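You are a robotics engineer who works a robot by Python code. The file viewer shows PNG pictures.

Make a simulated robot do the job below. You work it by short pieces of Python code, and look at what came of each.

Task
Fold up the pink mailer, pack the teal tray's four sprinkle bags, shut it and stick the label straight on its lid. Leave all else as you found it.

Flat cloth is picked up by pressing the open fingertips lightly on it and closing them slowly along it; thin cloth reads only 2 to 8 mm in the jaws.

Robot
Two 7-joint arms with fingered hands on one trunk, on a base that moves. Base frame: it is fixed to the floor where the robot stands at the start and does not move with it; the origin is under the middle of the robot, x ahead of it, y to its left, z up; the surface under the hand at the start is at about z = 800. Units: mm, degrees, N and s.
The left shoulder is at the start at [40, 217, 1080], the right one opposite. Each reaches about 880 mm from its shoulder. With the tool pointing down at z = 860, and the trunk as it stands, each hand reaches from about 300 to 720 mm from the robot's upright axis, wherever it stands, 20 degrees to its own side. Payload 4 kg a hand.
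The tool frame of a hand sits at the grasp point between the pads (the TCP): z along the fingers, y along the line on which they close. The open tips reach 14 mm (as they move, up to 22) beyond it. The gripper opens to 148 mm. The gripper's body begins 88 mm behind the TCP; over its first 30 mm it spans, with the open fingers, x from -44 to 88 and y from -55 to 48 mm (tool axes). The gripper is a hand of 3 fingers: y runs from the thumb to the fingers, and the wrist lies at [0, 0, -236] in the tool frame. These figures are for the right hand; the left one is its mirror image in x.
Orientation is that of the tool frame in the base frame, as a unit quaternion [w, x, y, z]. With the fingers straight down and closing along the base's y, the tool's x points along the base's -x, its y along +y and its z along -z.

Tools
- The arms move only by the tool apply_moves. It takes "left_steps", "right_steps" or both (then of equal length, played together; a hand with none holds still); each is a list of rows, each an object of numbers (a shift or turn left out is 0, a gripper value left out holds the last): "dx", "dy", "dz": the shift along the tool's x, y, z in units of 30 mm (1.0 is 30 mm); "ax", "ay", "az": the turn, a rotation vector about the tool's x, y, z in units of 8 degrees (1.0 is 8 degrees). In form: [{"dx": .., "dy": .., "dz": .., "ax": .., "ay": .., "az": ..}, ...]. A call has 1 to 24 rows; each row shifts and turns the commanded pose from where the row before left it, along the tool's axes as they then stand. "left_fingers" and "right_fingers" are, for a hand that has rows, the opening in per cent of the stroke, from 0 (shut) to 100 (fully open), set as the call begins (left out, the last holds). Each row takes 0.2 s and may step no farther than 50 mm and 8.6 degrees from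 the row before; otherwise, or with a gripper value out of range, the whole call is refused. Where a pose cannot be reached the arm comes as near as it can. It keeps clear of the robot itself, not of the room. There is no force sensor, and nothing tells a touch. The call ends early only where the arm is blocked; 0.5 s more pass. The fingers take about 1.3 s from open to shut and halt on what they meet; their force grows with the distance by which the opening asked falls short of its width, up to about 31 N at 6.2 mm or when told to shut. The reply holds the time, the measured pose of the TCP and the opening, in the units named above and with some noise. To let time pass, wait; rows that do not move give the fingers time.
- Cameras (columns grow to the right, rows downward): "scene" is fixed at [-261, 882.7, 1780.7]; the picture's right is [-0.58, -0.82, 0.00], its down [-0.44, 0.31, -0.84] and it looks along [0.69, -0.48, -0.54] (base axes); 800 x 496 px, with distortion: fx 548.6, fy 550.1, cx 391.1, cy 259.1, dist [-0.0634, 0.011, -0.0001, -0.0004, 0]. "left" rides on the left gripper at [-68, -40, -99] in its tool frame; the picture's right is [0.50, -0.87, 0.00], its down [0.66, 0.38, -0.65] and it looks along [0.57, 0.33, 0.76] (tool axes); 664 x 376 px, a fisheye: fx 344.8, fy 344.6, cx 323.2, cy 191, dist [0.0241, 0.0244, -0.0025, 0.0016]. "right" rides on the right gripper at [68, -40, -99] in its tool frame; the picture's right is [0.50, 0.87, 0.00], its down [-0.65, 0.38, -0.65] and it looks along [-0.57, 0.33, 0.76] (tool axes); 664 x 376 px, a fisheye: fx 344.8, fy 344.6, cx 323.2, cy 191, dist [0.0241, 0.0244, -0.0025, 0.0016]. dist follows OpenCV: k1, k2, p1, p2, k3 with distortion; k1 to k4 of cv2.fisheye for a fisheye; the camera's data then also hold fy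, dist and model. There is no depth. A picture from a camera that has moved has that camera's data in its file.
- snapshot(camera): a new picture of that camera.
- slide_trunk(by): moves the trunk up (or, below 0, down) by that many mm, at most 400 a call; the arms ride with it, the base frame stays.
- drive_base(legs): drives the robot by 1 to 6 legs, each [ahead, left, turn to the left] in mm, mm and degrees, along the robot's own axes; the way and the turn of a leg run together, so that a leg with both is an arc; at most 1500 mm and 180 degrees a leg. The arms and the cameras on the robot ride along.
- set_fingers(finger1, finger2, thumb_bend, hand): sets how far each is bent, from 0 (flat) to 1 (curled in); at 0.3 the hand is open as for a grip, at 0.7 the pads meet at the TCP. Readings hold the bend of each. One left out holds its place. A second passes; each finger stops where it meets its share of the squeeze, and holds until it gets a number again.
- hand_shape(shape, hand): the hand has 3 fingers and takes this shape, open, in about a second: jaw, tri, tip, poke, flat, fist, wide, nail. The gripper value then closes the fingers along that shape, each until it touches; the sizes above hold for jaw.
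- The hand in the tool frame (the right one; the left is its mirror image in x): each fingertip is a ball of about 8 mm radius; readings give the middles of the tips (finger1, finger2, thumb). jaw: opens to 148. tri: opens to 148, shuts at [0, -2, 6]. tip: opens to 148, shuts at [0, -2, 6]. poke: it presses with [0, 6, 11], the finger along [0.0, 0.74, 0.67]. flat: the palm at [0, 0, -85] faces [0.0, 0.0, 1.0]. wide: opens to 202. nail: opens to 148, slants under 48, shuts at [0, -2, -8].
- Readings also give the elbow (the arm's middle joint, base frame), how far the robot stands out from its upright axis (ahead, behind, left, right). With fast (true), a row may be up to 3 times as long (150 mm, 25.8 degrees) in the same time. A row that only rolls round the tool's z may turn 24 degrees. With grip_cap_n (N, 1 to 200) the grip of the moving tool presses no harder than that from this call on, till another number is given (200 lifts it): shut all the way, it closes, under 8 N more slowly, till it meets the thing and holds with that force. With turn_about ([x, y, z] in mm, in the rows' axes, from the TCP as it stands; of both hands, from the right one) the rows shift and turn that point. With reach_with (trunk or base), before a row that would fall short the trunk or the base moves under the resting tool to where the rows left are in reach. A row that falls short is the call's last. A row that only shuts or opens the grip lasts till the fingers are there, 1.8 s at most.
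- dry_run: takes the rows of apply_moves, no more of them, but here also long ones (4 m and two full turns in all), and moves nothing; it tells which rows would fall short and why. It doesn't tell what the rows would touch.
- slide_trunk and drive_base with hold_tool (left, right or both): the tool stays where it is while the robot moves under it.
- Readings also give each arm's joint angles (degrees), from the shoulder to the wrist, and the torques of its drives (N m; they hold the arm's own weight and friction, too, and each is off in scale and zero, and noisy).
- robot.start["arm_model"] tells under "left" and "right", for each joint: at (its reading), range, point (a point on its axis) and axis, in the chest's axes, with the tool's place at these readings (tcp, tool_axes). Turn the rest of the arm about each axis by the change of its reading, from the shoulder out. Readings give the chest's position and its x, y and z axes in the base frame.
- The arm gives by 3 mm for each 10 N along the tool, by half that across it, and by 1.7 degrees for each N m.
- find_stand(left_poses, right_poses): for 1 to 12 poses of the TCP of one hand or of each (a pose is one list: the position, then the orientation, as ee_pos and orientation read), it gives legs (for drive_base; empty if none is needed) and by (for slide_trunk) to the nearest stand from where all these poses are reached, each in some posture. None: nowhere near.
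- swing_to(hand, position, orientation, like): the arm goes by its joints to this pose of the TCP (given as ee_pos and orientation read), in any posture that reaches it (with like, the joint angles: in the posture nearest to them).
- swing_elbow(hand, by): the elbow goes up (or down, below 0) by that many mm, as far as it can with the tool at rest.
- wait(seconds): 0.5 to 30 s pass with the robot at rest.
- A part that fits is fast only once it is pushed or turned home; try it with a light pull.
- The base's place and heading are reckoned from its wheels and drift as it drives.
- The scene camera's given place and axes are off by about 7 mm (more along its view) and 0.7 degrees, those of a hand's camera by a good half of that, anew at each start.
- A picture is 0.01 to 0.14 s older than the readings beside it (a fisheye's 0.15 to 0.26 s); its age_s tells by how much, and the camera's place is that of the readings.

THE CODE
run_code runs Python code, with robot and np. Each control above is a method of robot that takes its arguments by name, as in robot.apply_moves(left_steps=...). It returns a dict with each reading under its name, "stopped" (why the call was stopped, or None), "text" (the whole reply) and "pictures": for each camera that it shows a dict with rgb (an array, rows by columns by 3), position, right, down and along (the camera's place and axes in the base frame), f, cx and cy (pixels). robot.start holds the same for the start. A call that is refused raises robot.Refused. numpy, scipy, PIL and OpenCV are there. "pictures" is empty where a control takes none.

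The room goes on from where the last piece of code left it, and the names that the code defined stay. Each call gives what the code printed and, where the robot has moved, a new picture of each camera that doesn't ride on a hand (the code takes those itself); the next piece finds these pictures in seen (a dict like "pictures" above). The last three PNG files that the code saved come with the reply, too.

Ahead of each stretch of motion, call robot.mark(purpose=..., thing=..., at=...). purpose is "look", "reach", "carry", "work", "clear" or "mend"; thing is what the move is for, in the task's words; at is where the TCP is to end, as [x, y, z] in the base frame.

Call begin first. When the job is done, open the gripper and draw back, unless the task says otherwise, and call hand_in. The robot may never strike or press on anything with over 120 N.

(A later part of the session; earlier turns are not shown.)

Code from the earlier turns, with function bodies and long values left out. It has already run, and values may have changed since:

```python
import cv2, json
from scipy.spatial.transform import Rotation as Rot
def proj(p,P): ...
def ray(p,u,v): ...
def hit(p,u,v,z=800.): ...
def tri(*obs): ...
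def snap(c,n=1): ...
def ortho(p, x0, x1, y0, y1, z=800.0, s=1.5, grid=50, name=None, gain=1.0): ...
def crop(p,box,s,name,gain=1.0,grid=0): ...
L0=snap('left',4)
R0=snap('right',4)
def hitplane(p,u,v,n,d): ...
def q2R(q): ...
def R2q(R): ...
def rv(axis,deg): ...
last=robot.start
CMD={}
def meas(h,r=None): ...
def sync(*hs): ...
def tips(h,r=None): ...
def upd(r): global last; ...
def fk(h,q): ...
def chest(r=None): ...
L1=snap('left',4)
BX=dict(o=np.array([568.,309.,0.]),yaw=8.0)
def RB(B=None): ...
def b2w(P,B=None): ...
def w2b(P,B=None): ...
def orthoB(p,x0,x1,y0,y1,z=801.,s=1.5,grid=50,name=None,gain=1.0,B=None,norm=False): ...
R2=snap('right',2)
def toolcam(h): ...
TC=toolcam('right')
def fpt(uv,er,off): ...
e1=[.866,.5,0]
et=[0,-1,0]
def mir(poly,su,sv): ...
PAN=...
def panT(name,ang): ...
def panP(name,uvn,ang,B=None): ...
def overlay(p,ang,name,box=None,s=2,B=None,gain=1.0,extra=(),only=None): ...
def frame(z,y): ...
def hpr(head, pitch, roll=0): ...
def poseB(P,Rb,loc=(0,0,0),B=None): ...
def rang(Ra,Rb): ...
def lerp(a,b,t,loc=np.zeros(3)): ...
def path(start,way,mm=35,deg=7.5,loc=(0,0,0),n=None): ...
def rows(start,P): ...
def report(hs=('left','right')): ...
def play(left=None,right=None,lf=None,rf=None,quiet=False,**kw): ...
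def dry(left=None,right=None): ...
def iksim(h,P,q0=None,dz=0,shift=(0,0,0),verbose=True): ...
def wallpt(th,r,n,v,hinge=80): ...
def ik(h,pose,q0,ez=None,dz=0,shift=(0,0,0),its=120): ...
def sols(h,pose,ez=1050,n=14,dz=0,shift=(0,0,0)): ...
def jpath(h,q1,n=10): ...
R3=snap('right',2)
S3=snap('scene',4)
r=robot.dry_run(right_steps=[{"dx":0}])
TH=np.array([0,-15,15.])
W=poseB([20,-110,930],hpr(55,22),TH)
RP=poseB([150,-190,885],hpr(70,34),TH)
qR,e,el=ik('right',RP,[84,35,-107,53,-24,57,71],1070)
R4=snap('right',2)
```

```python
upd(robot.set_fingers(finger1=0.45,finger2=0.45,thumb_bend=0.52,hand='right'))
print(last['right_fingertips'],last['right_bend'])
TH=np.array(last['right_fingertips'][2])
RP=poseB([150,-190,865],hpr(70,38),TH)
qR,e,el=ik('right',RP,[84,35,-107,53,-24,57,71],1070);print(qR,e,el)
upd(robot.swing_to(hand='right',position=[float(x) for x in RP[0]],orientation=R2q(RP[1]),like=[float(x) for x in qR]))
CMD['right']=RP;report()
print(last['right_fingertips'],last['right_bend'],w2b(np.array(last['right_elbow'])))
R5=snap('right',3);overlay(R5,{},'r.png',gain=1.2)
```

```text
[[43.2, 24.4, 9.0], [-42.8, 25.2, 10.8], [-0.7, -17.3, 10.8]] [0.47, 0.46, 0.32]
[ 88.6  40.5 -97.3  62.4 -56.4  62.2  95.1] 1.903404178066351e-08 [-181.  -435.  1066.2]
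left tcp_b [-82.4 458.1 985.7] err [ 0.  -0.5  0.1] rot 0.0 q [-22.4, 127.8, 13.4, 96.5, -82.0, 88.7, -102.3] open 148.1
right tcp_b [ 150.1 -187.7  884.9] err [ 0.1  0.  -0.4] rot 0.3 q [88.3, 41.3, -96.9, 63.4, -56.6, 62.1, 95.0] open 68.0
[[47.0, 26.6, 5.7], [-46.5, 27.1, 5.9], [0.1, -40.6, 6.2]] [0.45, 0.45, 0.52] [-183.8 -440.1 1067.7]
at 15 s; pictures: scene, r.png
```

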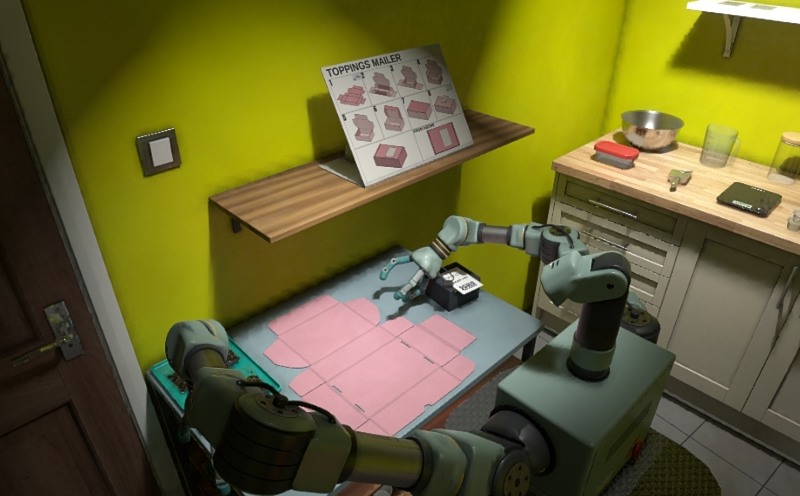

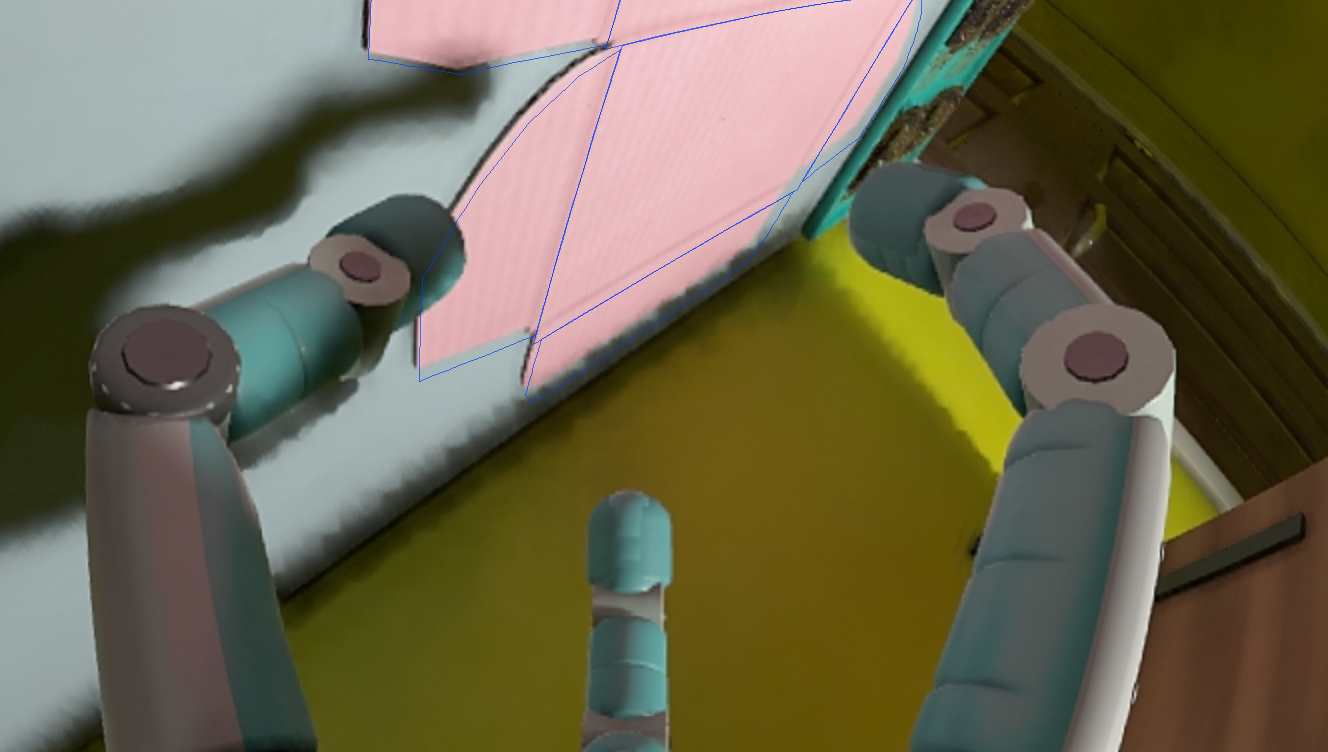

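```python
for nm,er,pip,dip,tip in [('f .45',e1,(548,178),(487.5,108),[47,26.6,5.7]),('t .52',et,(83.5,177),(180,133),[.1,-40.6,6.2])]:
    a=fpt(pip,er,10);b=fpt(dip,er,9.5);t=np.array([np.array(tip)@np.array(er),tip[2]])
    print(nm,a,b,t,np.linalg.norm(b-a),np.linalg.norm(t-b),np.degrees(np.arctan2(*(b-a))),np.degrees(np.arctan2(*(t-b))),proj(TC,np.array(tip)))
TH=np.array([0,-40.6,6.2])
S5=snap('scene',8)
LP=poseB([-30,125,875],hpr(-80,40),TH)
qL,e,el=ik('left',LP,[83,53,-101,104,-51,39,100],1070);print(qL,e,el);jpath('left',qL)
```

```text
f .45 [ 60.6 -48.6] [ 59.1 -15.1] [54.   5.7] 33.513046393488466 21.46074949023554 -2.4664115322860027 -13.863194901533937 [458.  106.5]
t .52 [ 64.4 -50.6] [ 50.8 -22.8] [40.6  6.2] 30.933490061466298 30.787828794142072 -26.09332652689091 -19.405711637267046 [226.2 121.6]
[ 87.2  55.  -89.9 110.6 -79.3  51.5 130.8] 6.900068654456257e-08 [-237.6  495.3 1070.2]
left tcp [-86. 456. 990.] wr [ -87.  456. 1225.] el [-357.  498. 1282.]
left tcp [-109.  493.  978.] wr [-130.  511. 1212.] el [-405.  528. 1259.]
left tcp [-124.  509.  953.] wr [-164.  550. 1181.] el [-440.  552. 1222.]
left tcp [-127.  502.  921.] wr [-183.  568. 1140.] el [-460.  568. 1177.]
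left tcp [-116.  474.  890.] wr [-184.  567. 1096.] el [-461.  578. 1130.]
left tcp [-95. 429. 868.] wr [-170.  547. 1057.] el [-446.  580. 1086.]
left tcp [-69. 369. 858.] wr [-145.  510. 1031.] el [-416.  576. 1052.]
left tcp [-46. 301. 861.] wr [-115.  461. 1019.] el [-374.  564. 1031.]
left tcp [-30. 230. 874.] wr [ -87.  403. 1023.] el [-327.  546. 1027.]
left tcp [-23. 162. 892.] wr [ -67.  341. 1039.] el [-280.  523. 1040.]
left tcp [-26. 104. 910.] wr [ -58.  282. 1062.] el [-238.  495. 1070.]
at 15 s; pictures: none, as the robot has not moved
```

```python
LP=poseB([-30,135,935],hpr(-80,40),TH)
qL,e,el=ik('left',LP,[83,53,-101,104,-51,39,100],1070)
q0=np.array(last['left_joint angles']);c,Rc=chest();zs=[]
for t in np.linspace(0,1,21):
    x,R,pts,_=fk('left',q0+(qL-q0)*t);T=c+(x+np.array(last['left_fingertips']+[[-68,-40,-99]])@R.T)@Rc.T;zs.append(T[:,2].min())
print(qL,min(zs))
if min(zs)>845:
    robot.mark(purpose='reach',thing='pink mailer',at=[float(x) for x in poseB([-30,100,811],hpr(-80,40),TH)[0]])
    upd(robot.swing_to(hand='left',position=[float(x) for x in LP[0]],orientation=R2q(LP[1]),like=[float(x) for x in qL]))
    CMD['left']=LP;report();print(w2b(np.array(last['left_elbow'])))
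    L6=snap('left',3);overlay(L6,{},'l.png',gain=1.2)
```

```text
[ 85.6  55.3 -76.1 109.9 -83.2  65.2 131.6] 852.4887070653333
left tcp_b [-25.7 115.5 969.3] err [ 0.6  1.5 -0.8] rot 0.3 q [84.0, 55.6, -73.7, 111.0, -84.8, 65.9, 132.7] open 148.1
right tcp_b [ 150.1 -187.7  884.9] err [ 0.1  0.  -0.4] rot 0.3 q [88.4, 41.4, -96.9, 63.6, -56.6, 62.0, 95.1] open 68.0
[-242.2  498.3 1063.7]
at 21 s; pictures: scene, l.png
```

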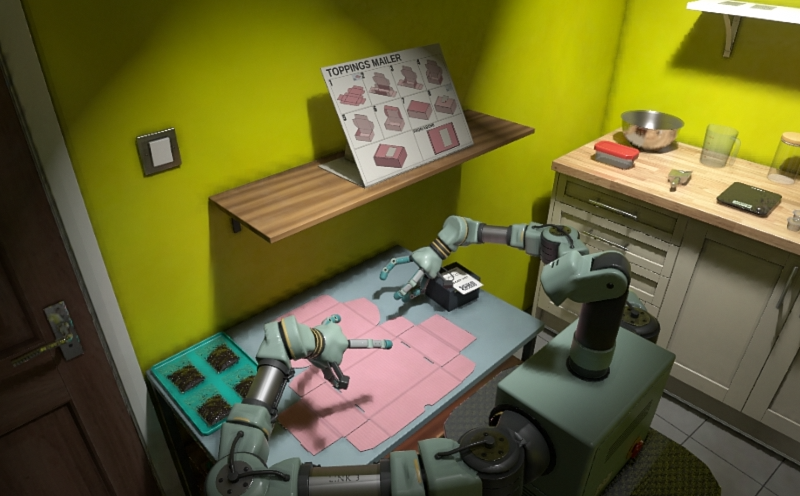

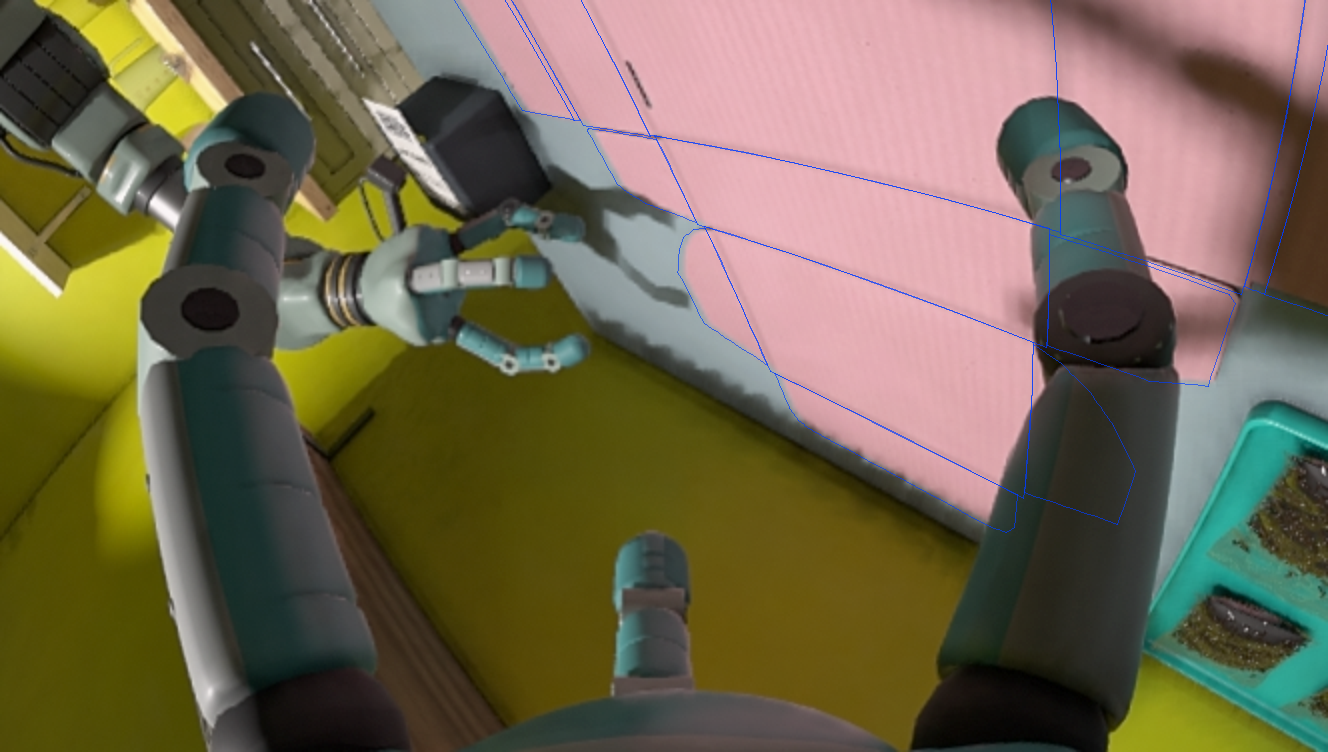

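```python
lib2='''
from scipy.optimize import least_squares
from scipy.ndimage import map_coordinates
CAL={'left':np.zeros(6),'right':np.zeros(6),'scene':np.zeros(6)}
def cal(p,cam,c=None):
    c=CAL[cam] if c is None else c
    q=dict(p);M=np.stack([p['right'],p['down'],p['along']],1)
    Uu,_,Vv=np.linalg.svd(M);M=Uu@Vv
    q['position']=p['position']+M@c[:3];M=M@Rot.from_rotvec(np.radians(c[3:])).as_matrix()
    q['right'],q['down'],q['along']=M.T
    return q
def pinkness(p):
    if '_pk' not in p:
        f=cv2.GaussianBlur(p['rgb'].astype(np.float32),(0,0),0.6);p['_pk']=(f[...,0]-f[...,1])/(f[...,0]+f[...,1]+20)
    return p['_pk']
def outline():
    E=[]
    for s,n in ((1,'L'),(-1,'R')):
        def m(a,su=1):return (a[0]*su,a[1]*s)
        for su,k in ((1,'eb'),(-1,'ef')):
            for a,b in (((88,196),(133,196)),((137,192),(145,175)),((147,168),(150,135))):E.append((k+n,m(a,su),m(b,su)))
            E.append(('i'+n,m((76.8,210),su),m((74.2,272),su)))
        for a,b in (((-72,276),(-58,276)),((-24,276),(24,276)),((58,276),(72,276))):E.append(('i'+n,m(a),m(b)))
        for a,b in (((223,177),(278,177)),((282,174),(299,119))):E.append(('w'+n,m(a),m(b)))
        E.append(('tuck',m((313,108)),m((355,108))));E.append(('tuck',m((378,0)),m((378,85))))
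        E.append(('front',m((-153.5,15)),m((-153.5,116))))
    return E
def edgeobs(p,cam,ang,B=None,E=None,rng_px=8,step=8,c=None,thr=.05):
    q=cal(p,cam,c);pk=pinkness(p);out=[];Hh,Ww=pk.shape
    for n,a,b in (E or outline()):
        a=np.array(a,float);b=np.array(b,float);L=np.linalg.norm(b-a);t=(b-a)/L;nn=np.array([t[1],-t[0]])
        if nn@((a+b)/2-np.mean(PAN[n][3],0))<0:nn=-nn
        for s in np.linspace(0,L,max(2,int(L/step))):
            x=a+t*s;W=b2w(panP(n,[x,x+t,x+nn],ang,B),B)
            if (W[0]-q['position'])@q['along']<10:continue
            uv=proj(q,W);tt=uv[1]-uv[0];tt/=np.linalg.norm(tt);ni=np.array([tt[1],-tt[0]]);sc=ni@(uv[2]-uv[0])
            if sc<0:ni=-ni
            if abs(sc)<.15:continue
            ds=np.arange(-rng_px-2,rng_px+2.01,.25);S=uv[0]+ds[:,None]*ni
            if S.min()<1 or S[:,0].max()>Ww-2 or S[:,1].max()>Hh-2:continue
            v=np.mean([map_coordinates(pk,[S[:,1]+k*tt[1],S[:,0]+k*tt[0]],order=1,mode='nearest') for k in(-1,0,1)],0)
            g=v[:-12]-v[12:];i=np.argmax(g)
            if g[i]<thr or i==0 or i==len(g)-1 or v[i]<.04:continue
            seg=v[i:i+13];lev=(seg[0]+seg[-1])/2;j=np.argmax(seg<lev)
            d=ds[i+j-1]+.25*(seg[j-1]-lev)/(seg[j-1]-seg[j]+1e-9)
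            out.append((n,x,uv[0]+d*ni,ni))
    return out
'''
exec(lib2);open('lib2.py','w').write(lib2)
DS=[(R2,'right'),(R4,'right'),(R5,'right'),(L6,'left'),(L1,'left'),(S5,'scene'),(R0,'right'),(L0,'left')]
def unpack(x):
    B=dict(o=np.array([568+x[0],309+x[1],0]),yaw=8+x[2],z=801.5+x[3])
    B0=dict(o=B['o']+np.array([x[22],x[23],0]),yaw=B['yaw']+x[24],z=B['z'])
    return B,B0,{'right':x[4:10],'left':x[10:16],'scene':x[16:22]}
x=np.zeros(27);x[19]=-0.8;x[20]=0.4;x[22:24]=(3,5)
sig=np.r_[50,50,5,10,[2.5]*3,[.25]*3,[2.5]*3,[.25]*3,[6]*3,[.6]*3,5,5,.3,2,2]
for rp in (10,6,3,2):
    B,B0,C=unpack(x);OB=[]
    for i,(p,cam) in enumerate(DS):
        o=edgeobs(p,cam,{},B0 if i>=6 else B,rng_px=rp,c=C[cam])
        OB.append((np.array([a[1] for a in o]),np.array([a[2] for a in o]),np.array([a[3] for a in o])))
    def res(x,det=False):
        B,B0,C=unpack(x);r=[]
        for i,((p,cam),(X,uv,ni)) in enumerate(zip(DS,OB)):
            if len(X)==0:r.append(np.zeros(0));continue
            Bi=B0 if i>=6 else B
            W=b2w(np.c_[X*(1+x[25:27]/100),np.full(len(X),Bi['z'])],Bi)
            r.append(((proj(cal(p,cam,C[cam]),W)-uv)*ni).sum(1))
        if det:return r
        r=np.concatenate(r);r=np.sign(r)*np.sqrt(2*np.log1p(r**2))*.5
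        return np.r_[r,x/sig]
    x=least_squares(res,x).x
    print(rp,[(len(r),round(float(np.median(np.abs(r))),2)) for r in res(x,True) if len(r)])
print(np.round(x,2).tolist());XC=x
```

```text
10 [(93, 0.32), (54, 0.21), (48, 3.05), (71, 0.16), (42, 1.0), (109, 0.28), (20, 0.58)]
6 [(92, 0.32), (65, 0.19), (49, 3.11), (70, 0.18), (102, 0.2), (116, 0.32), (33, 0.38)]
3 [(92, 0.23), (65, 0.22), (21, 2.53), (70, 0.19), (136, 0.24), (116, 0.26), (33, 0.33)]
2 [(91, 0.22), (63, 0.25), (9, 1.22), (70, 0.19), (135, 0.22), (115, 0.25), (28, 0.25)]
[-3.74, 3.73, 0.67, -0.29, 3.89, -1.83, 0.83, 0.06, 0.24, -0.38, -1.14, 0.09, -4.6, 0.06, 0.09, -0.15, 5.09, -0.8, 7.56, 0.32, 0.19, 0.16, 0.48, 2.27, 0.04, -0.48, -0.56]
at 21 s; pictures: none, as the robot has not moved
```

```python
R6=snap('right',4);L7=snap('left',4);S7=snap('scene',8)
print(R5['position'],R6['position'],L6['position'],L7['position'])
def fitall(DS,x,old=(),rps=(10,6,3,2)):
  for rp in rps:
    B,B0,C=unpack(x);OB=[]
    for i,(p,cam) in enumerate(DS):
        o=edgeobs(p,cam,{},B0 if i in old else B,rng_px=rp,c=C[cam],step=5)
        OB.append((np.array([a[1] for a in o]),np.array([a[2] for a in o]),np.array([a[3] for a in o])))
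    def res(x,det=False):
        B,B0,C=unpack(x);r=[]
        for i,((p,cam),(X,uv,ni)) in enumerate(zip(DS,OB)):
            if len(X)==0:r.append(np.zeros(0));continue
            Bi=B0 if i in old else B
            W=b2w(np.c_[X*(1+x[25:27]/100),np.full(len(X),Bi['z'])],Bi)
            r.append(((proj(cal(p,cam,C[cam]),W)-uv)*ni).sum(1))
        if det:return r
        r=np.concatenate(r);r=np.sign(r)*np.sqrt(2*np.log1p(r**2))*.4
        return np.r_[r,x/sig]
    x=least_squares(res,x).x
    print(rp,[(len(r),round(float(np.median(np.abs(r))),2)) for r in res(x,True) if len(r)])
  print(np.round(x,2).tolist());return x
DS=[(R0,'right'),(L0,'left'),(R2,'right'),(R4,'right'),(R6,'right'),(L7,'left'),(S5,'scene'),(S7,'scene')]
XC=fitall(DS,XC,old=(0,1))
B,B0,C=unpack(XC)
overlay(cal(R6,'right',C['right']),{},'r.png',B=B);overlay(cal(L7,'left',C['left']),{},'l.png',B=B)
crop(L7,(190,70,330,200),8,'n.png',gain=1.4)
```

```text
[655.7  57.9 914.8] [655.7  57.8 914.7] [ 430.4  495.3 1002.8] [ 430.4  495.3 1002.8]
10 [(175, 0.25), (52, 0.3), (153, 0.28), (99, 0.36), (84, 0.32), (116, 0.16), (218, 0.2), (245, 0.18)]
6 [(189, 0.25), (52, 0.3), (154, 0.24), (109, 0.34), (88, 0.3), (116, 0.19), (225, 0.23), (244, 0.2)]
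3 [(188, 0.28), (53, 0.28), (153, 0.25), (110, 0.33), (101, 0.28), (116, 0.19), (224, 0.23), (244, 0.21)]
2 [(188, 0.28), (47, 0.23), (152, 0.23), (108, 0.33), (100, 0.26), (116, 0.17), (223, 0.22), (244, 0.21)]
[-3.1, 3.47, 0.74, -0.69, 3.19, -1.94, 0.63, 0.05, 0.3, -0.46, -1.38, 0.29, -4.53, 0.03, 0.16, -0.16, 12.52, -1.38, 9.12, 0.31, -0.11, 0.14, -0.05, 2.72, 0.07, -0.27, -0.37]
at 21 s; pictures: r.png, l.png, n.png
```

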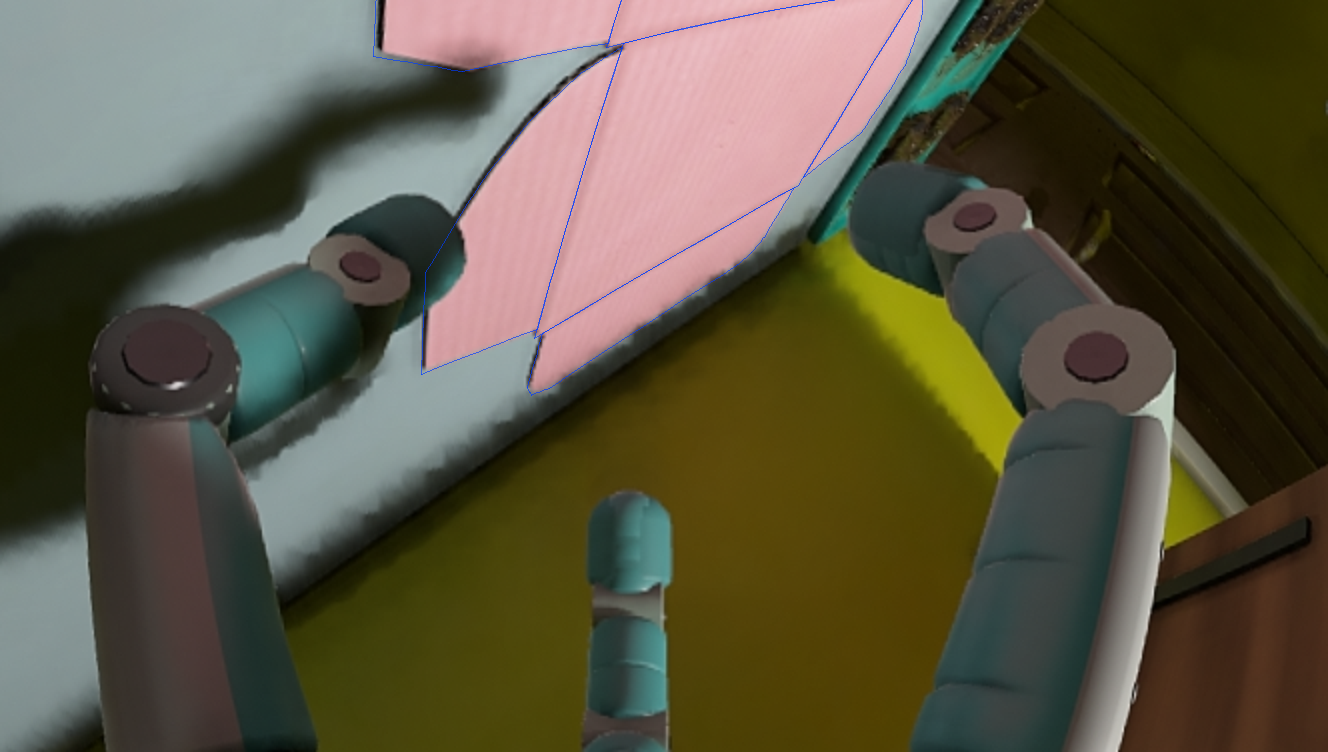

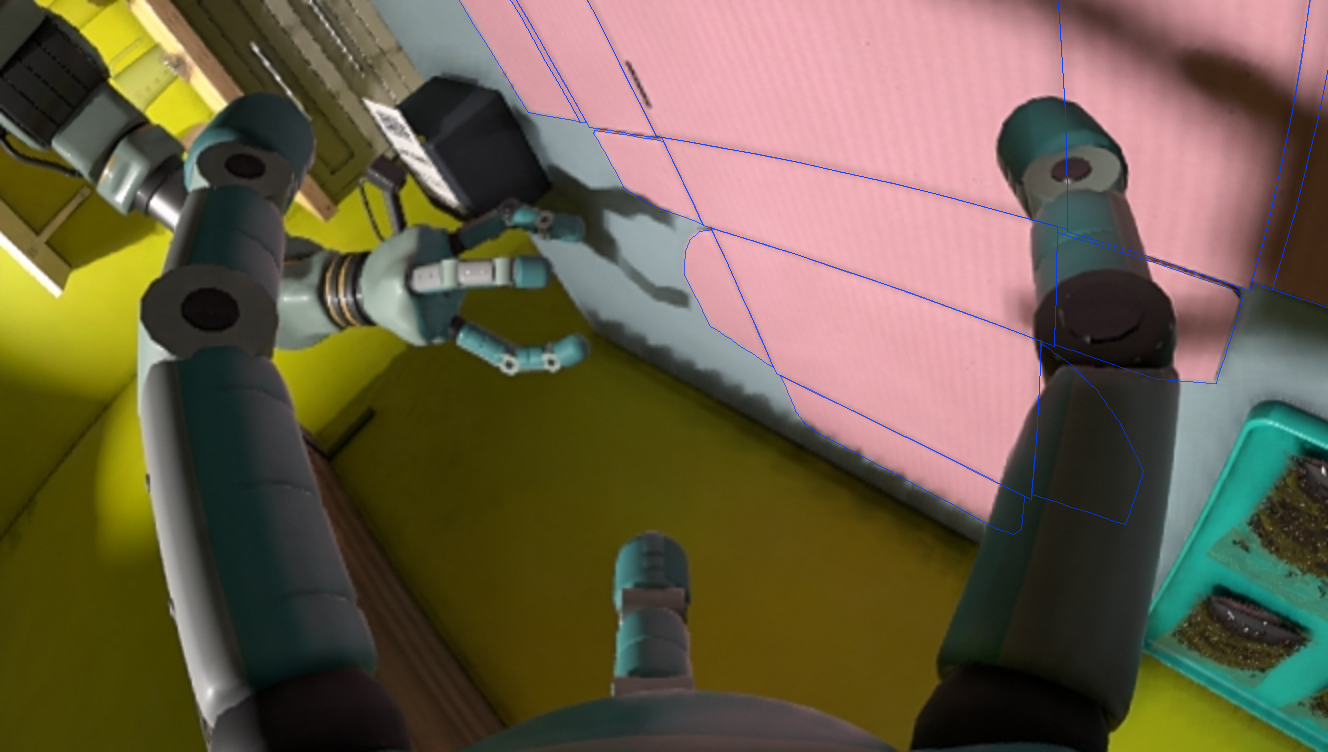

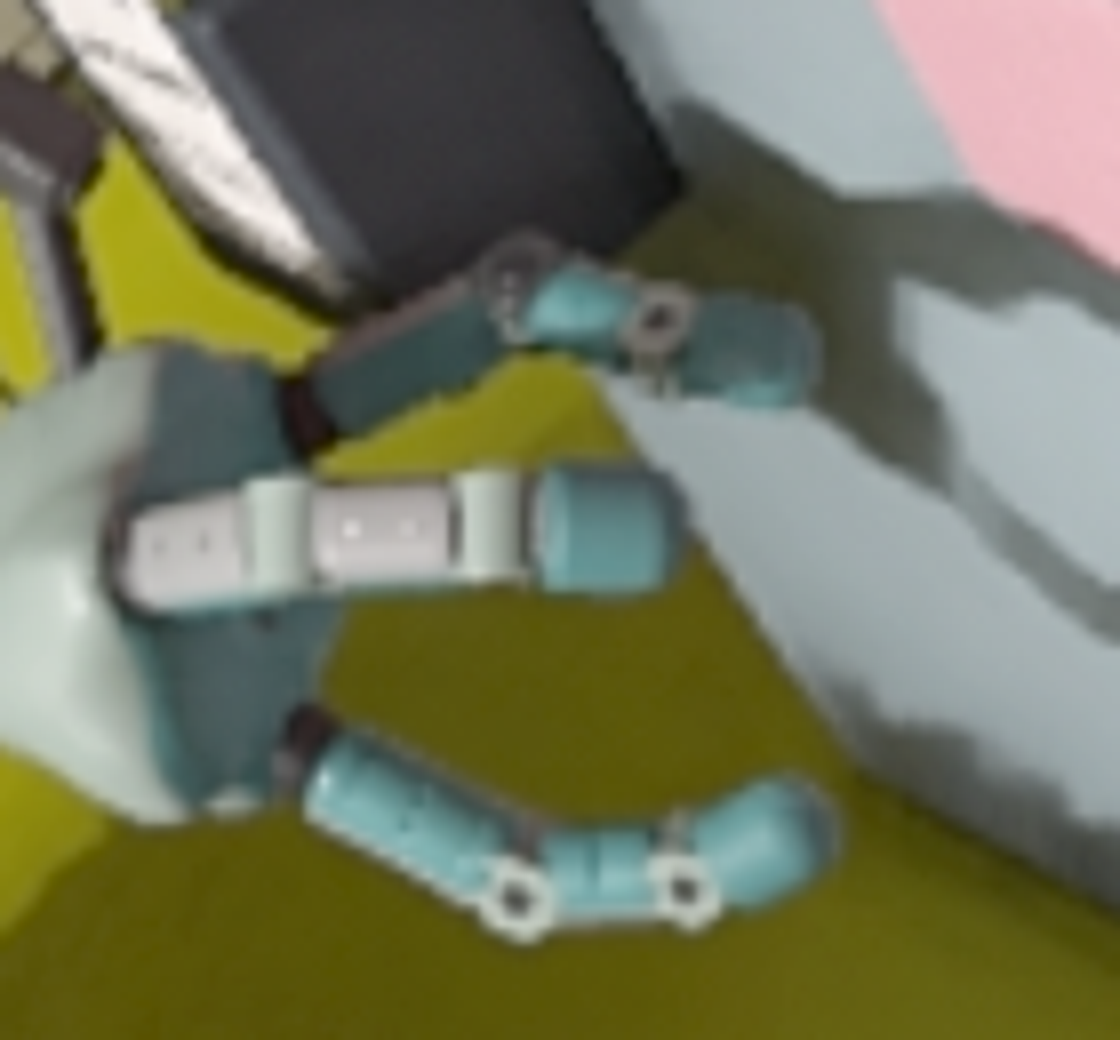

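```python
B,B0,C=unpack(XC);BX.update(B);CAL.update(C);print(BX)
p,R=meas('right');q=cal(L7,'left')
for nm,uv,off in (('pip',(254.5,104.5),10),('dip',(272,109),10),('tip',(285.5,113.5),0),('base',(228,121),8)):
    X=hitplane(q,*uv,R[:,0],R[:,0]@p+off);print(nm,R.T@(X-p))
print(proj(q,tips('right')))
def shot(cam,n=2): return cal(snap(cam,n),cam)
PL=path(CMD['left'],[poseB([-30,100,818],hpr(-80,42),TH)],loc=TH,mm=25)
PR=path(CMD['right'],[poseB([170,-163,817],hpr(80,49),TH)],loc=TH,mm=25,n=len(PL))
play(PL,PR,lf=46)
print(last['left_fingertips'],w2b(tips('left')),w2b(tips('right')))
print(last['left_joint torques'],last['right_joint torques'])
R8=shot('right');overlay(R8,{},'r.png');L8=shot('left');overlay(L8,{},'l.png')
```

```text
{'o': array([564.9, 312.5,   0. ]), 'yaw': np.float64(8.736183721068437), 'z': np.float64(800.8127174435353)}
pip [ 10.  -58.6 -41.3]
dip [ 10.  -47.3 -11.5]
tip [ -0.  -45.5   6.9]
base [  8.  -31.7 -79.8]
[[267.7 135.4]
 [286.2 171.8]
 [284.6 116.1]]
left tcp_b [-26.3  79.3 853.6] err [-0.2  1.6  1.3] rot 0.2 q [74.2, 51.5, -81.3, 112.6, -95.4, 52.9, 139.7] open 67.3
right tcp_b [ 174.4 -136.4  847. ] err [-0.2  0.4 -1.3] rot 0.2 q [89.0, 22.3, -102.9, 39.4, -62.3, 78.7, 81.0] open 68.0
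[[-35.8, 19.9, 6.1], [35.8, 21.0, 5.2], [-1.2, -40.6, 6.5]] [[-58.3  55.5 864.3]
 [ 12.2  68.  865.7]
 [-31.4 101.1 819.1]] [[ 132.2 -105.   860.2]
 [ 224.4 -120.4  860.3]
 [ 169.7 -162.6  815.7]]
[14.65, 2.36, 7.02, 0.79, 0.18, -0.48, 0.02] [26.91, 1.1, 3.96, 0.01, 0.58, 0.09, 0.06]
at 24 s; pictures: scene, r.png, l.png
```

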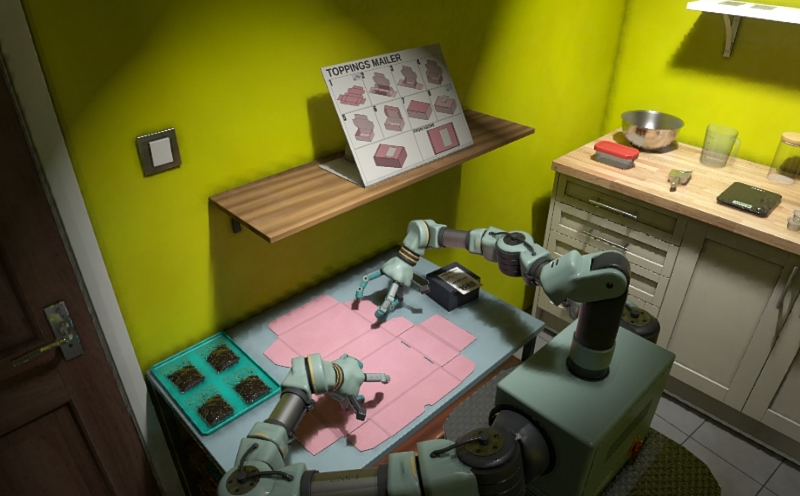

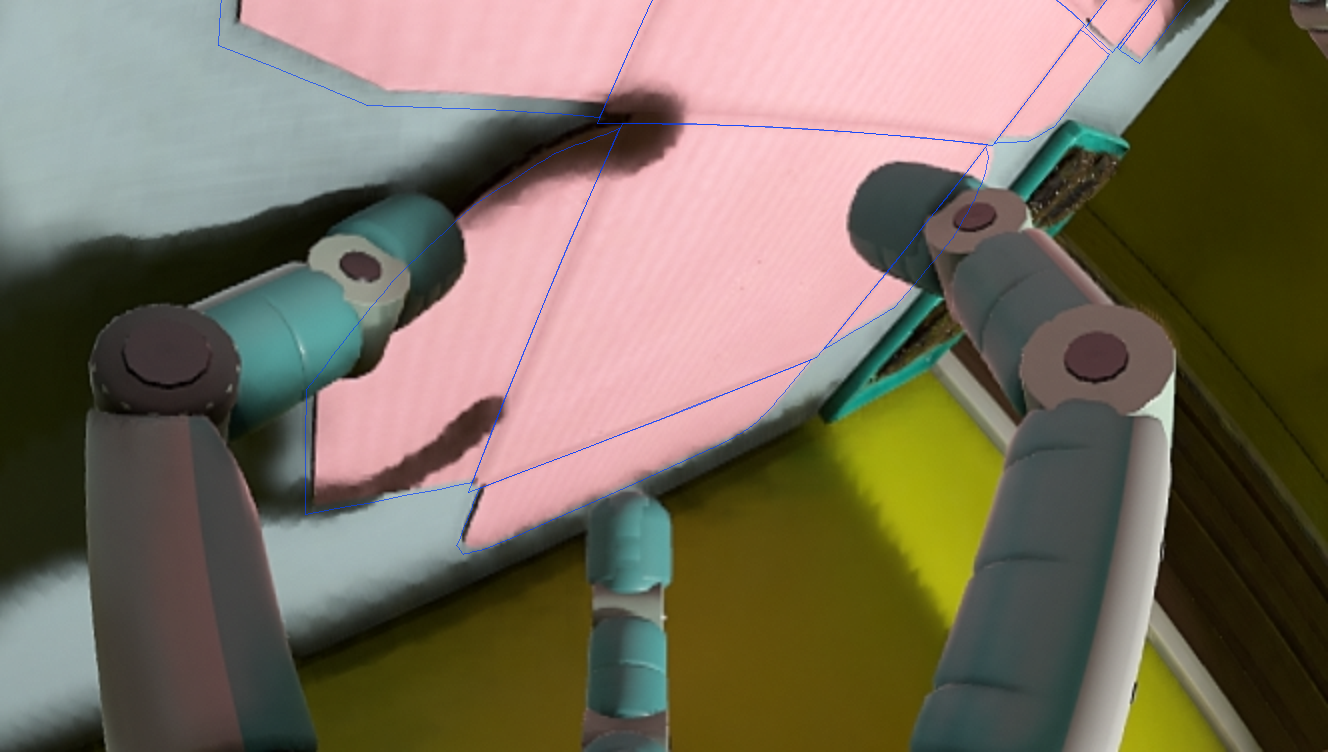

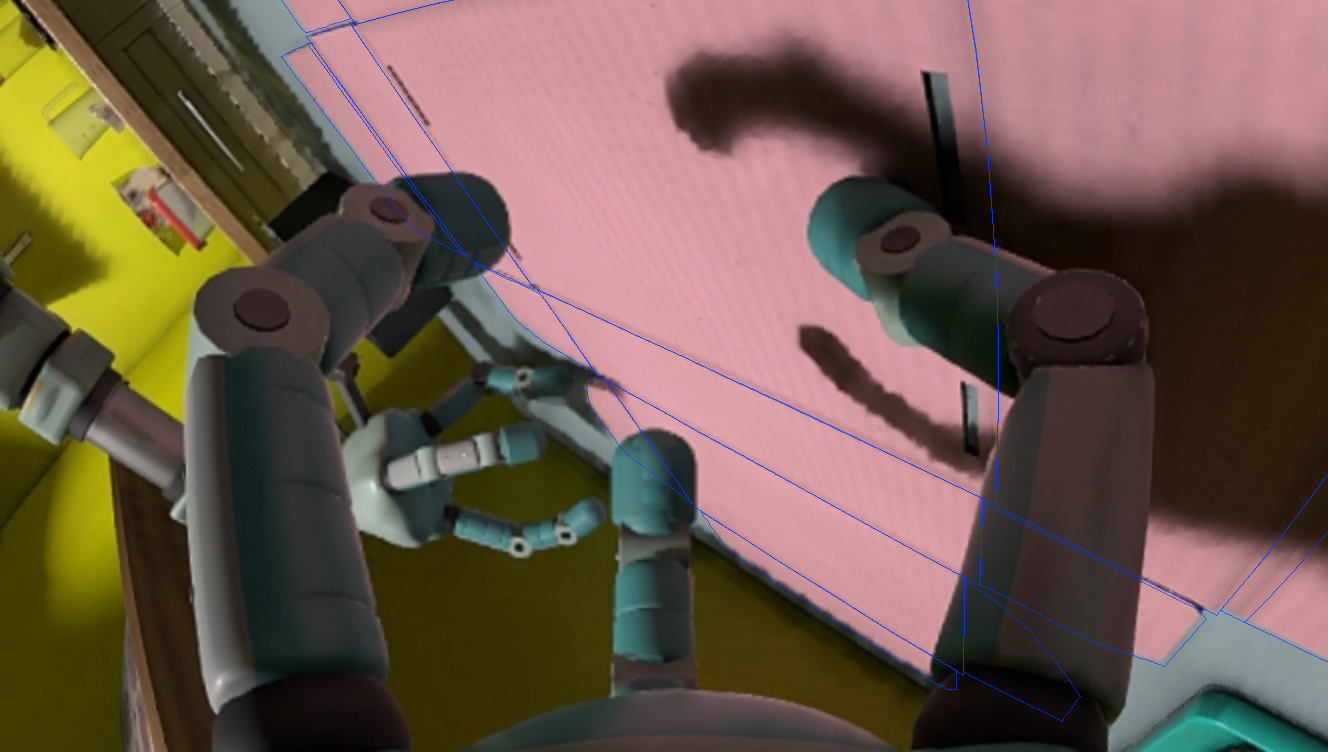

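```python
R8r=snap('right',2);L8r=snap('left',2);print(R8r['age_s'],R8r['position'],L8r['position'])
print(np.abs(R8r['rgb'].astype(int)-R8['rgb']).mean())
DS2=DS+[(R8r,'right'),(L8r,'left')]
XC2=fitall(DS2,XC,old=(0,1),rps=(12,10,6,3,2))
B,B0,C=unpack(XC2)
overlay(cal(R8r,'right',C['right']),{},'r.png',B=B)
crop(L8r,(200,160,330,290),8,'n.png',gain=1.6)
```

```text
0.227 [687.3 111.9 895.7] [430.2 460.3 890.2]
7.836858070580193
12 [(174, 0.24), (51, 0.33), (152, 0.28), (98, 0.35), (82, 0.81), (116, 0.17), (219, 0.19), (248, 0.17), (106, 0.39), (73, 0.17)]
10 [(175, 0.25), (52, 0.35), (152, 0.32), (99, 0.33), (83, 0.77), (117, 0.19), (217, 0.17), (246, 0.17), (114, 0.44), (71, 0.24)]
6 [(188, 0.24), (53, 0.34), (153, 0.3), (109, 0.36), (87, 0.72), (116, 0.18), (225, 0.17), (244, 0.16), (115, 0.4), (72, 0.22)]
3 [(187, 0.23), (54, 0.32), (152, 0.3), (110, 0.38), (99, 0.57), (116, 0.18), (224, 0.18), (244, 0.17), (116, 0.39), (72, 0.2)]
2 [(186, 0.29), (54, 0.3), (152, 0.28), (108, 0.34), (97, 0.42), (116, 0.19), (223, 0.18), (244, 0.17), (97, 0.47), (71, 0.16)]
[-3.72, 3.63, 0.71, -0.15, 3.67, -1.44, 0.56, 0.09, 0.26, -0.35, -2.07, 1.34, -5.86, 0.14, 0.19, -0.26, 10.45, -1.77, 10.18, 0.28, -0.02, 0.09, 0.57, 2.63, -0.03, -0.56, -0.42]
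at 24 s; pictures: r.png, n.png
```

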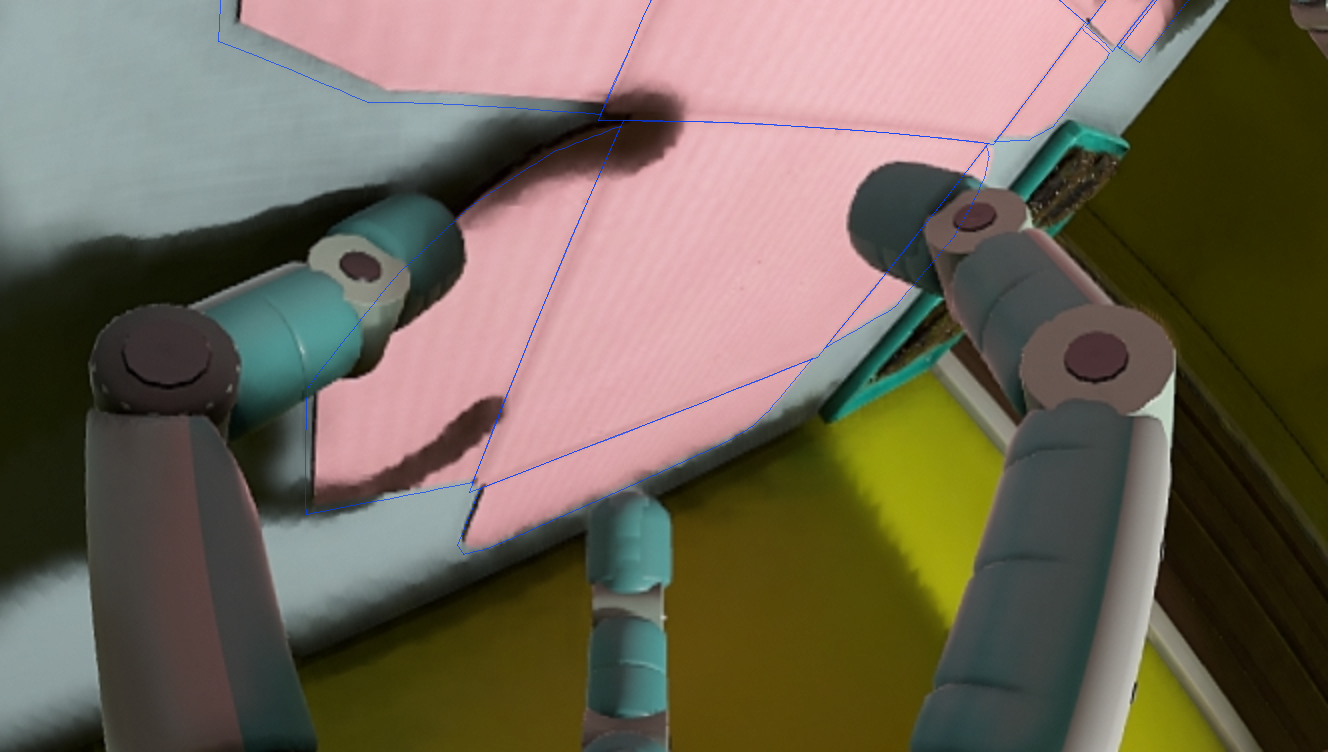

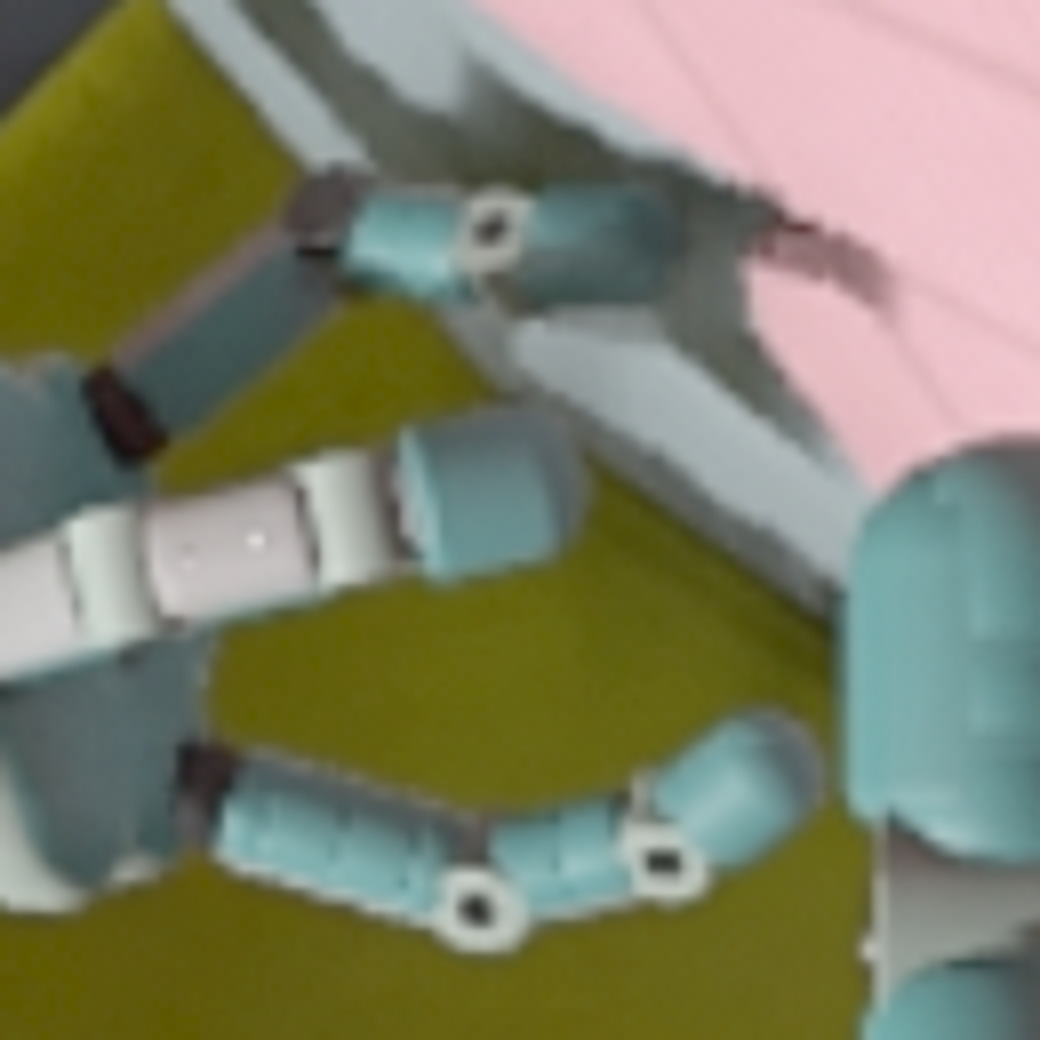

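```python
def th(h,i=2): return w2b(tips(h))[i]
def info():
    for h in('left','right'):print(h,'thumb',th(h),'loc',last[h+'_fingertips'][2],'tq',last[h+'_joint torques'],'el',w2b(np.array(last[h+'_elbow'])).round())
PL=path(CMD['left'],[poseB([-30,100,807],hpr(-80,42),TH)],loc=TH,n=3)
PR=path(CMD['right'],[poseB([170,-165,813],hpr(80,37),TH)],loc=TH,n=2)+[poseB([170,-165,809.5],hpr(80,37),TH)]
play(PL,PR);info()
R9=shot('right');overlay(R9,{},'r.png',box=(40,0,400,260),s=3.5,gain=1.5)
L9=shot('left');crop(L9,(200,130,330,260),8,'n.png',gain=1.6)
```

```text
left tcp_b [-25.8  79.1 842.2] err [0.3 1.3 0.9] rot 0.4 q [73.2, 51.2, -81.6, 112.0, -95.9, 52.2, 139.4] open 65.4
right tcp_b [ 172.8 -144.9  846.5] err [-0.6  0.9  0.8] rot 0.1 q [83.2, 25.5, -95.5, 36.9, -55.5, 79.9, 71.2] open 68.0
left thumb [-30.4 100.2 809.4] loc [-0.6, -38.8, 6.0] tq [13.12, 0.94, 5.11, -0.13, -0.23, -0.28, 0.0] el [-221.  479. 1014.]
right thumb [ 169.3 -164.   810.3] loc [0.1, -40.6, 6.2] tq [25.17, 0.56, 4.27, 0.15, 0.77, 0.45, 0.08] el [-138. -353. 1038.]
at 25 s; pictures: scene, r.png, n.png
```

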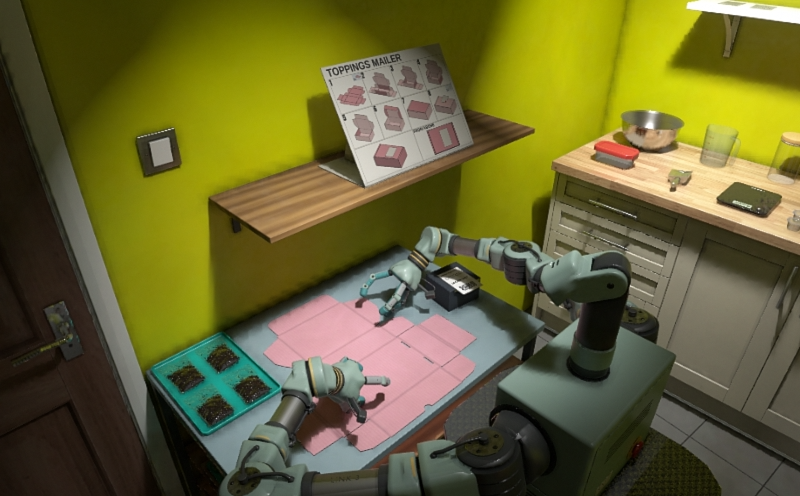

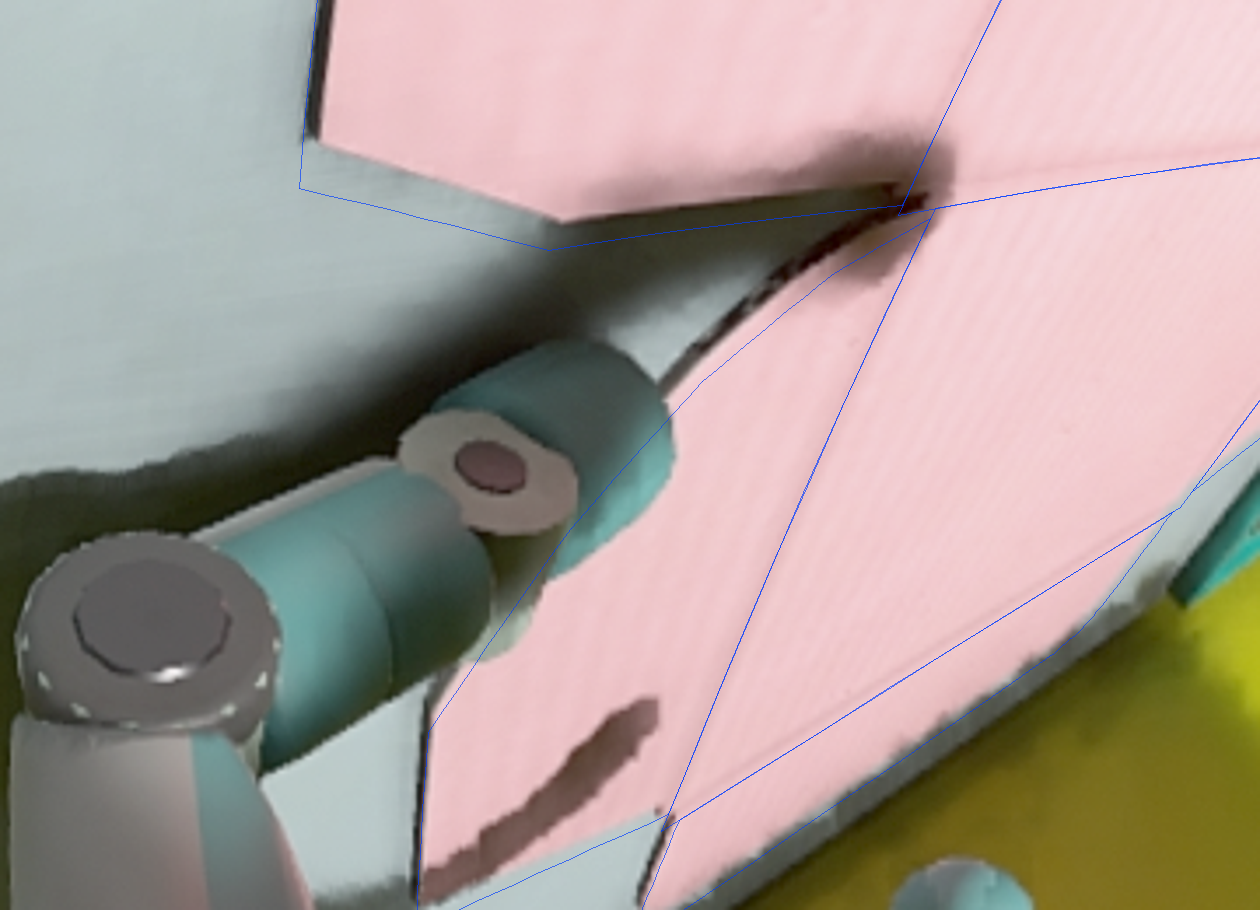

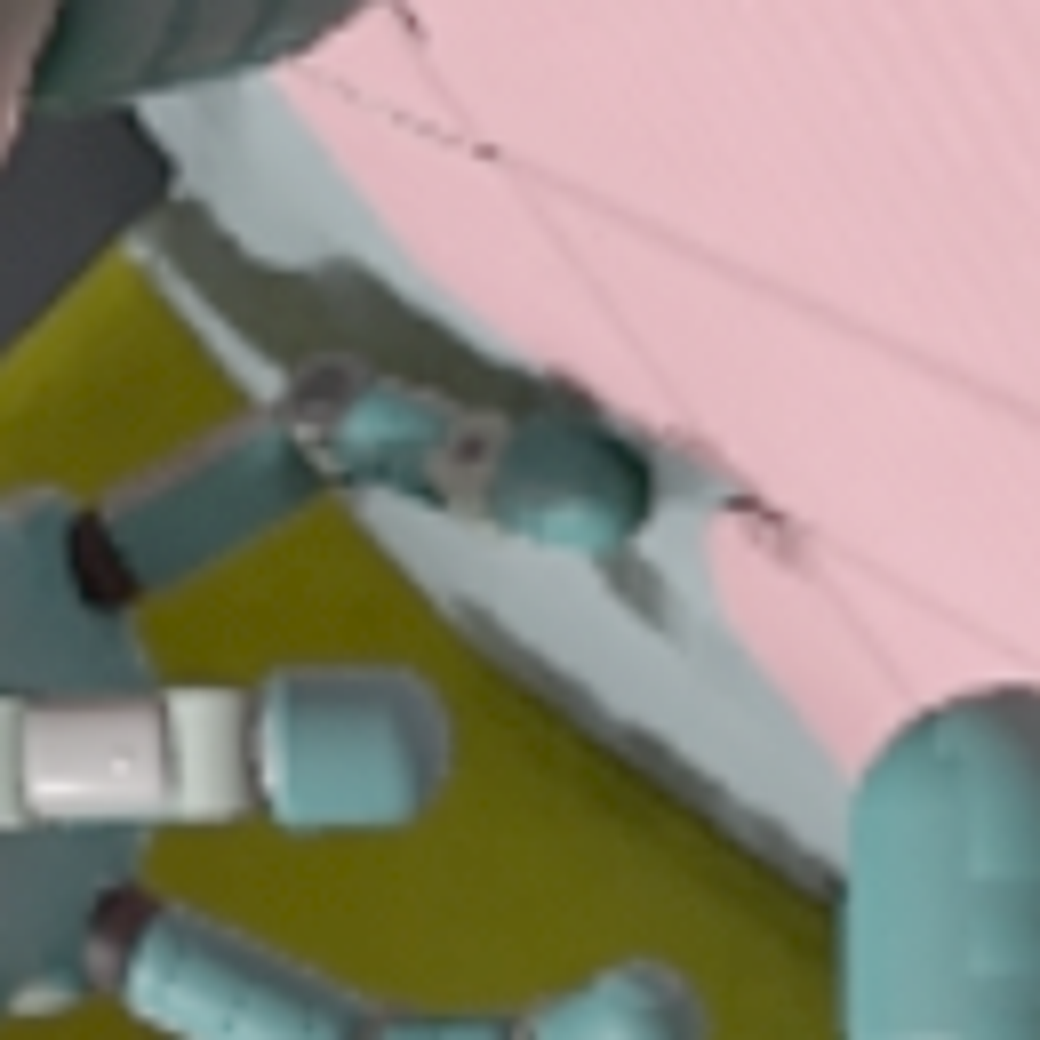

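```python
robot.mark(purpose='work',thing='pink mailer',at=[float(x) for x in poseB([174,-145,806],hpr(80,37),TH)[0]])
HL=poseB([-30,100,805],hpr(-80,42),TH)
d80=np.array([np.cos(np.radians(80)),np.sin(np.radians(80)),0])
s0=np.array([170,-165,805.5])
play([HL],[poseB(s0,hpr(80,37),TH)]);info()
play(None,[poseB(s0+d80*k,hpr(80,37),TH) for k in (4,8,11,14,16,18)]);info()
R9=shot('right');overlay(R9,{},'r.png',box=(40,0,400,260),s=3.5,gain=1.5)
L9=shot('left');crop(L9,(200,130,330,260),8,'n.png',gain=1.6)
```

```text
left tcp_b [-25.8  79.  841.9] err [0.3 1.2 2.6] rot 0.3 q [73.1, 51.1, -81.6, 111.9, -95.9, 52.2, 139.3] open 66.1
right tcp_b [ 171.8 -145.4  843.3] err [-1.6  0.5  1.6] rot 0.1 q [82.9, 25.2, -95.5, 36.4, -55.5, 80.0, 70.8] open 66.9
left thumb [-30.3 100.1 809.1] loc [-0.6, -38.8, 6.0] tq [11.6, 1.85, 3.74, -0.51, -0.51, 0.1, -0.03] el [-222.  478. 1014.]
right thumb [ 168.2 -163.9  807.2] loc [0.3, -40.2, 6.6] tq [24.61, 0.41, 3.72, 0.22, 0.53, 0.48, 0.04] el [-140. -350. 1037.]
right tcp_b [ 175.8 -130.2  843.7] err [-0.7 -2.1  2. ] rot 0.3 q [83.0, 23.3, -95.6, 35.5, -55.7, 79.0, 72.2] open 67.8
left thumb [-29.2 102.8 811.5] loc [0.5, -40.7, 4.7] tq [9.17, 3.09, 1.85, -0.25, -0.67, 0.82, 0.02] el [-222.  478. 1014.]
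right thumb [ 171.9 -151.   808.5] loc [0.1, -40.8, 4.5] tq [23.02, 0.04, 3.78, 0.88, 0.69, 0.03, 0.07] el [-133. -339. 1036.]
at 27 s; pictures: scene, r.png, n.png
```

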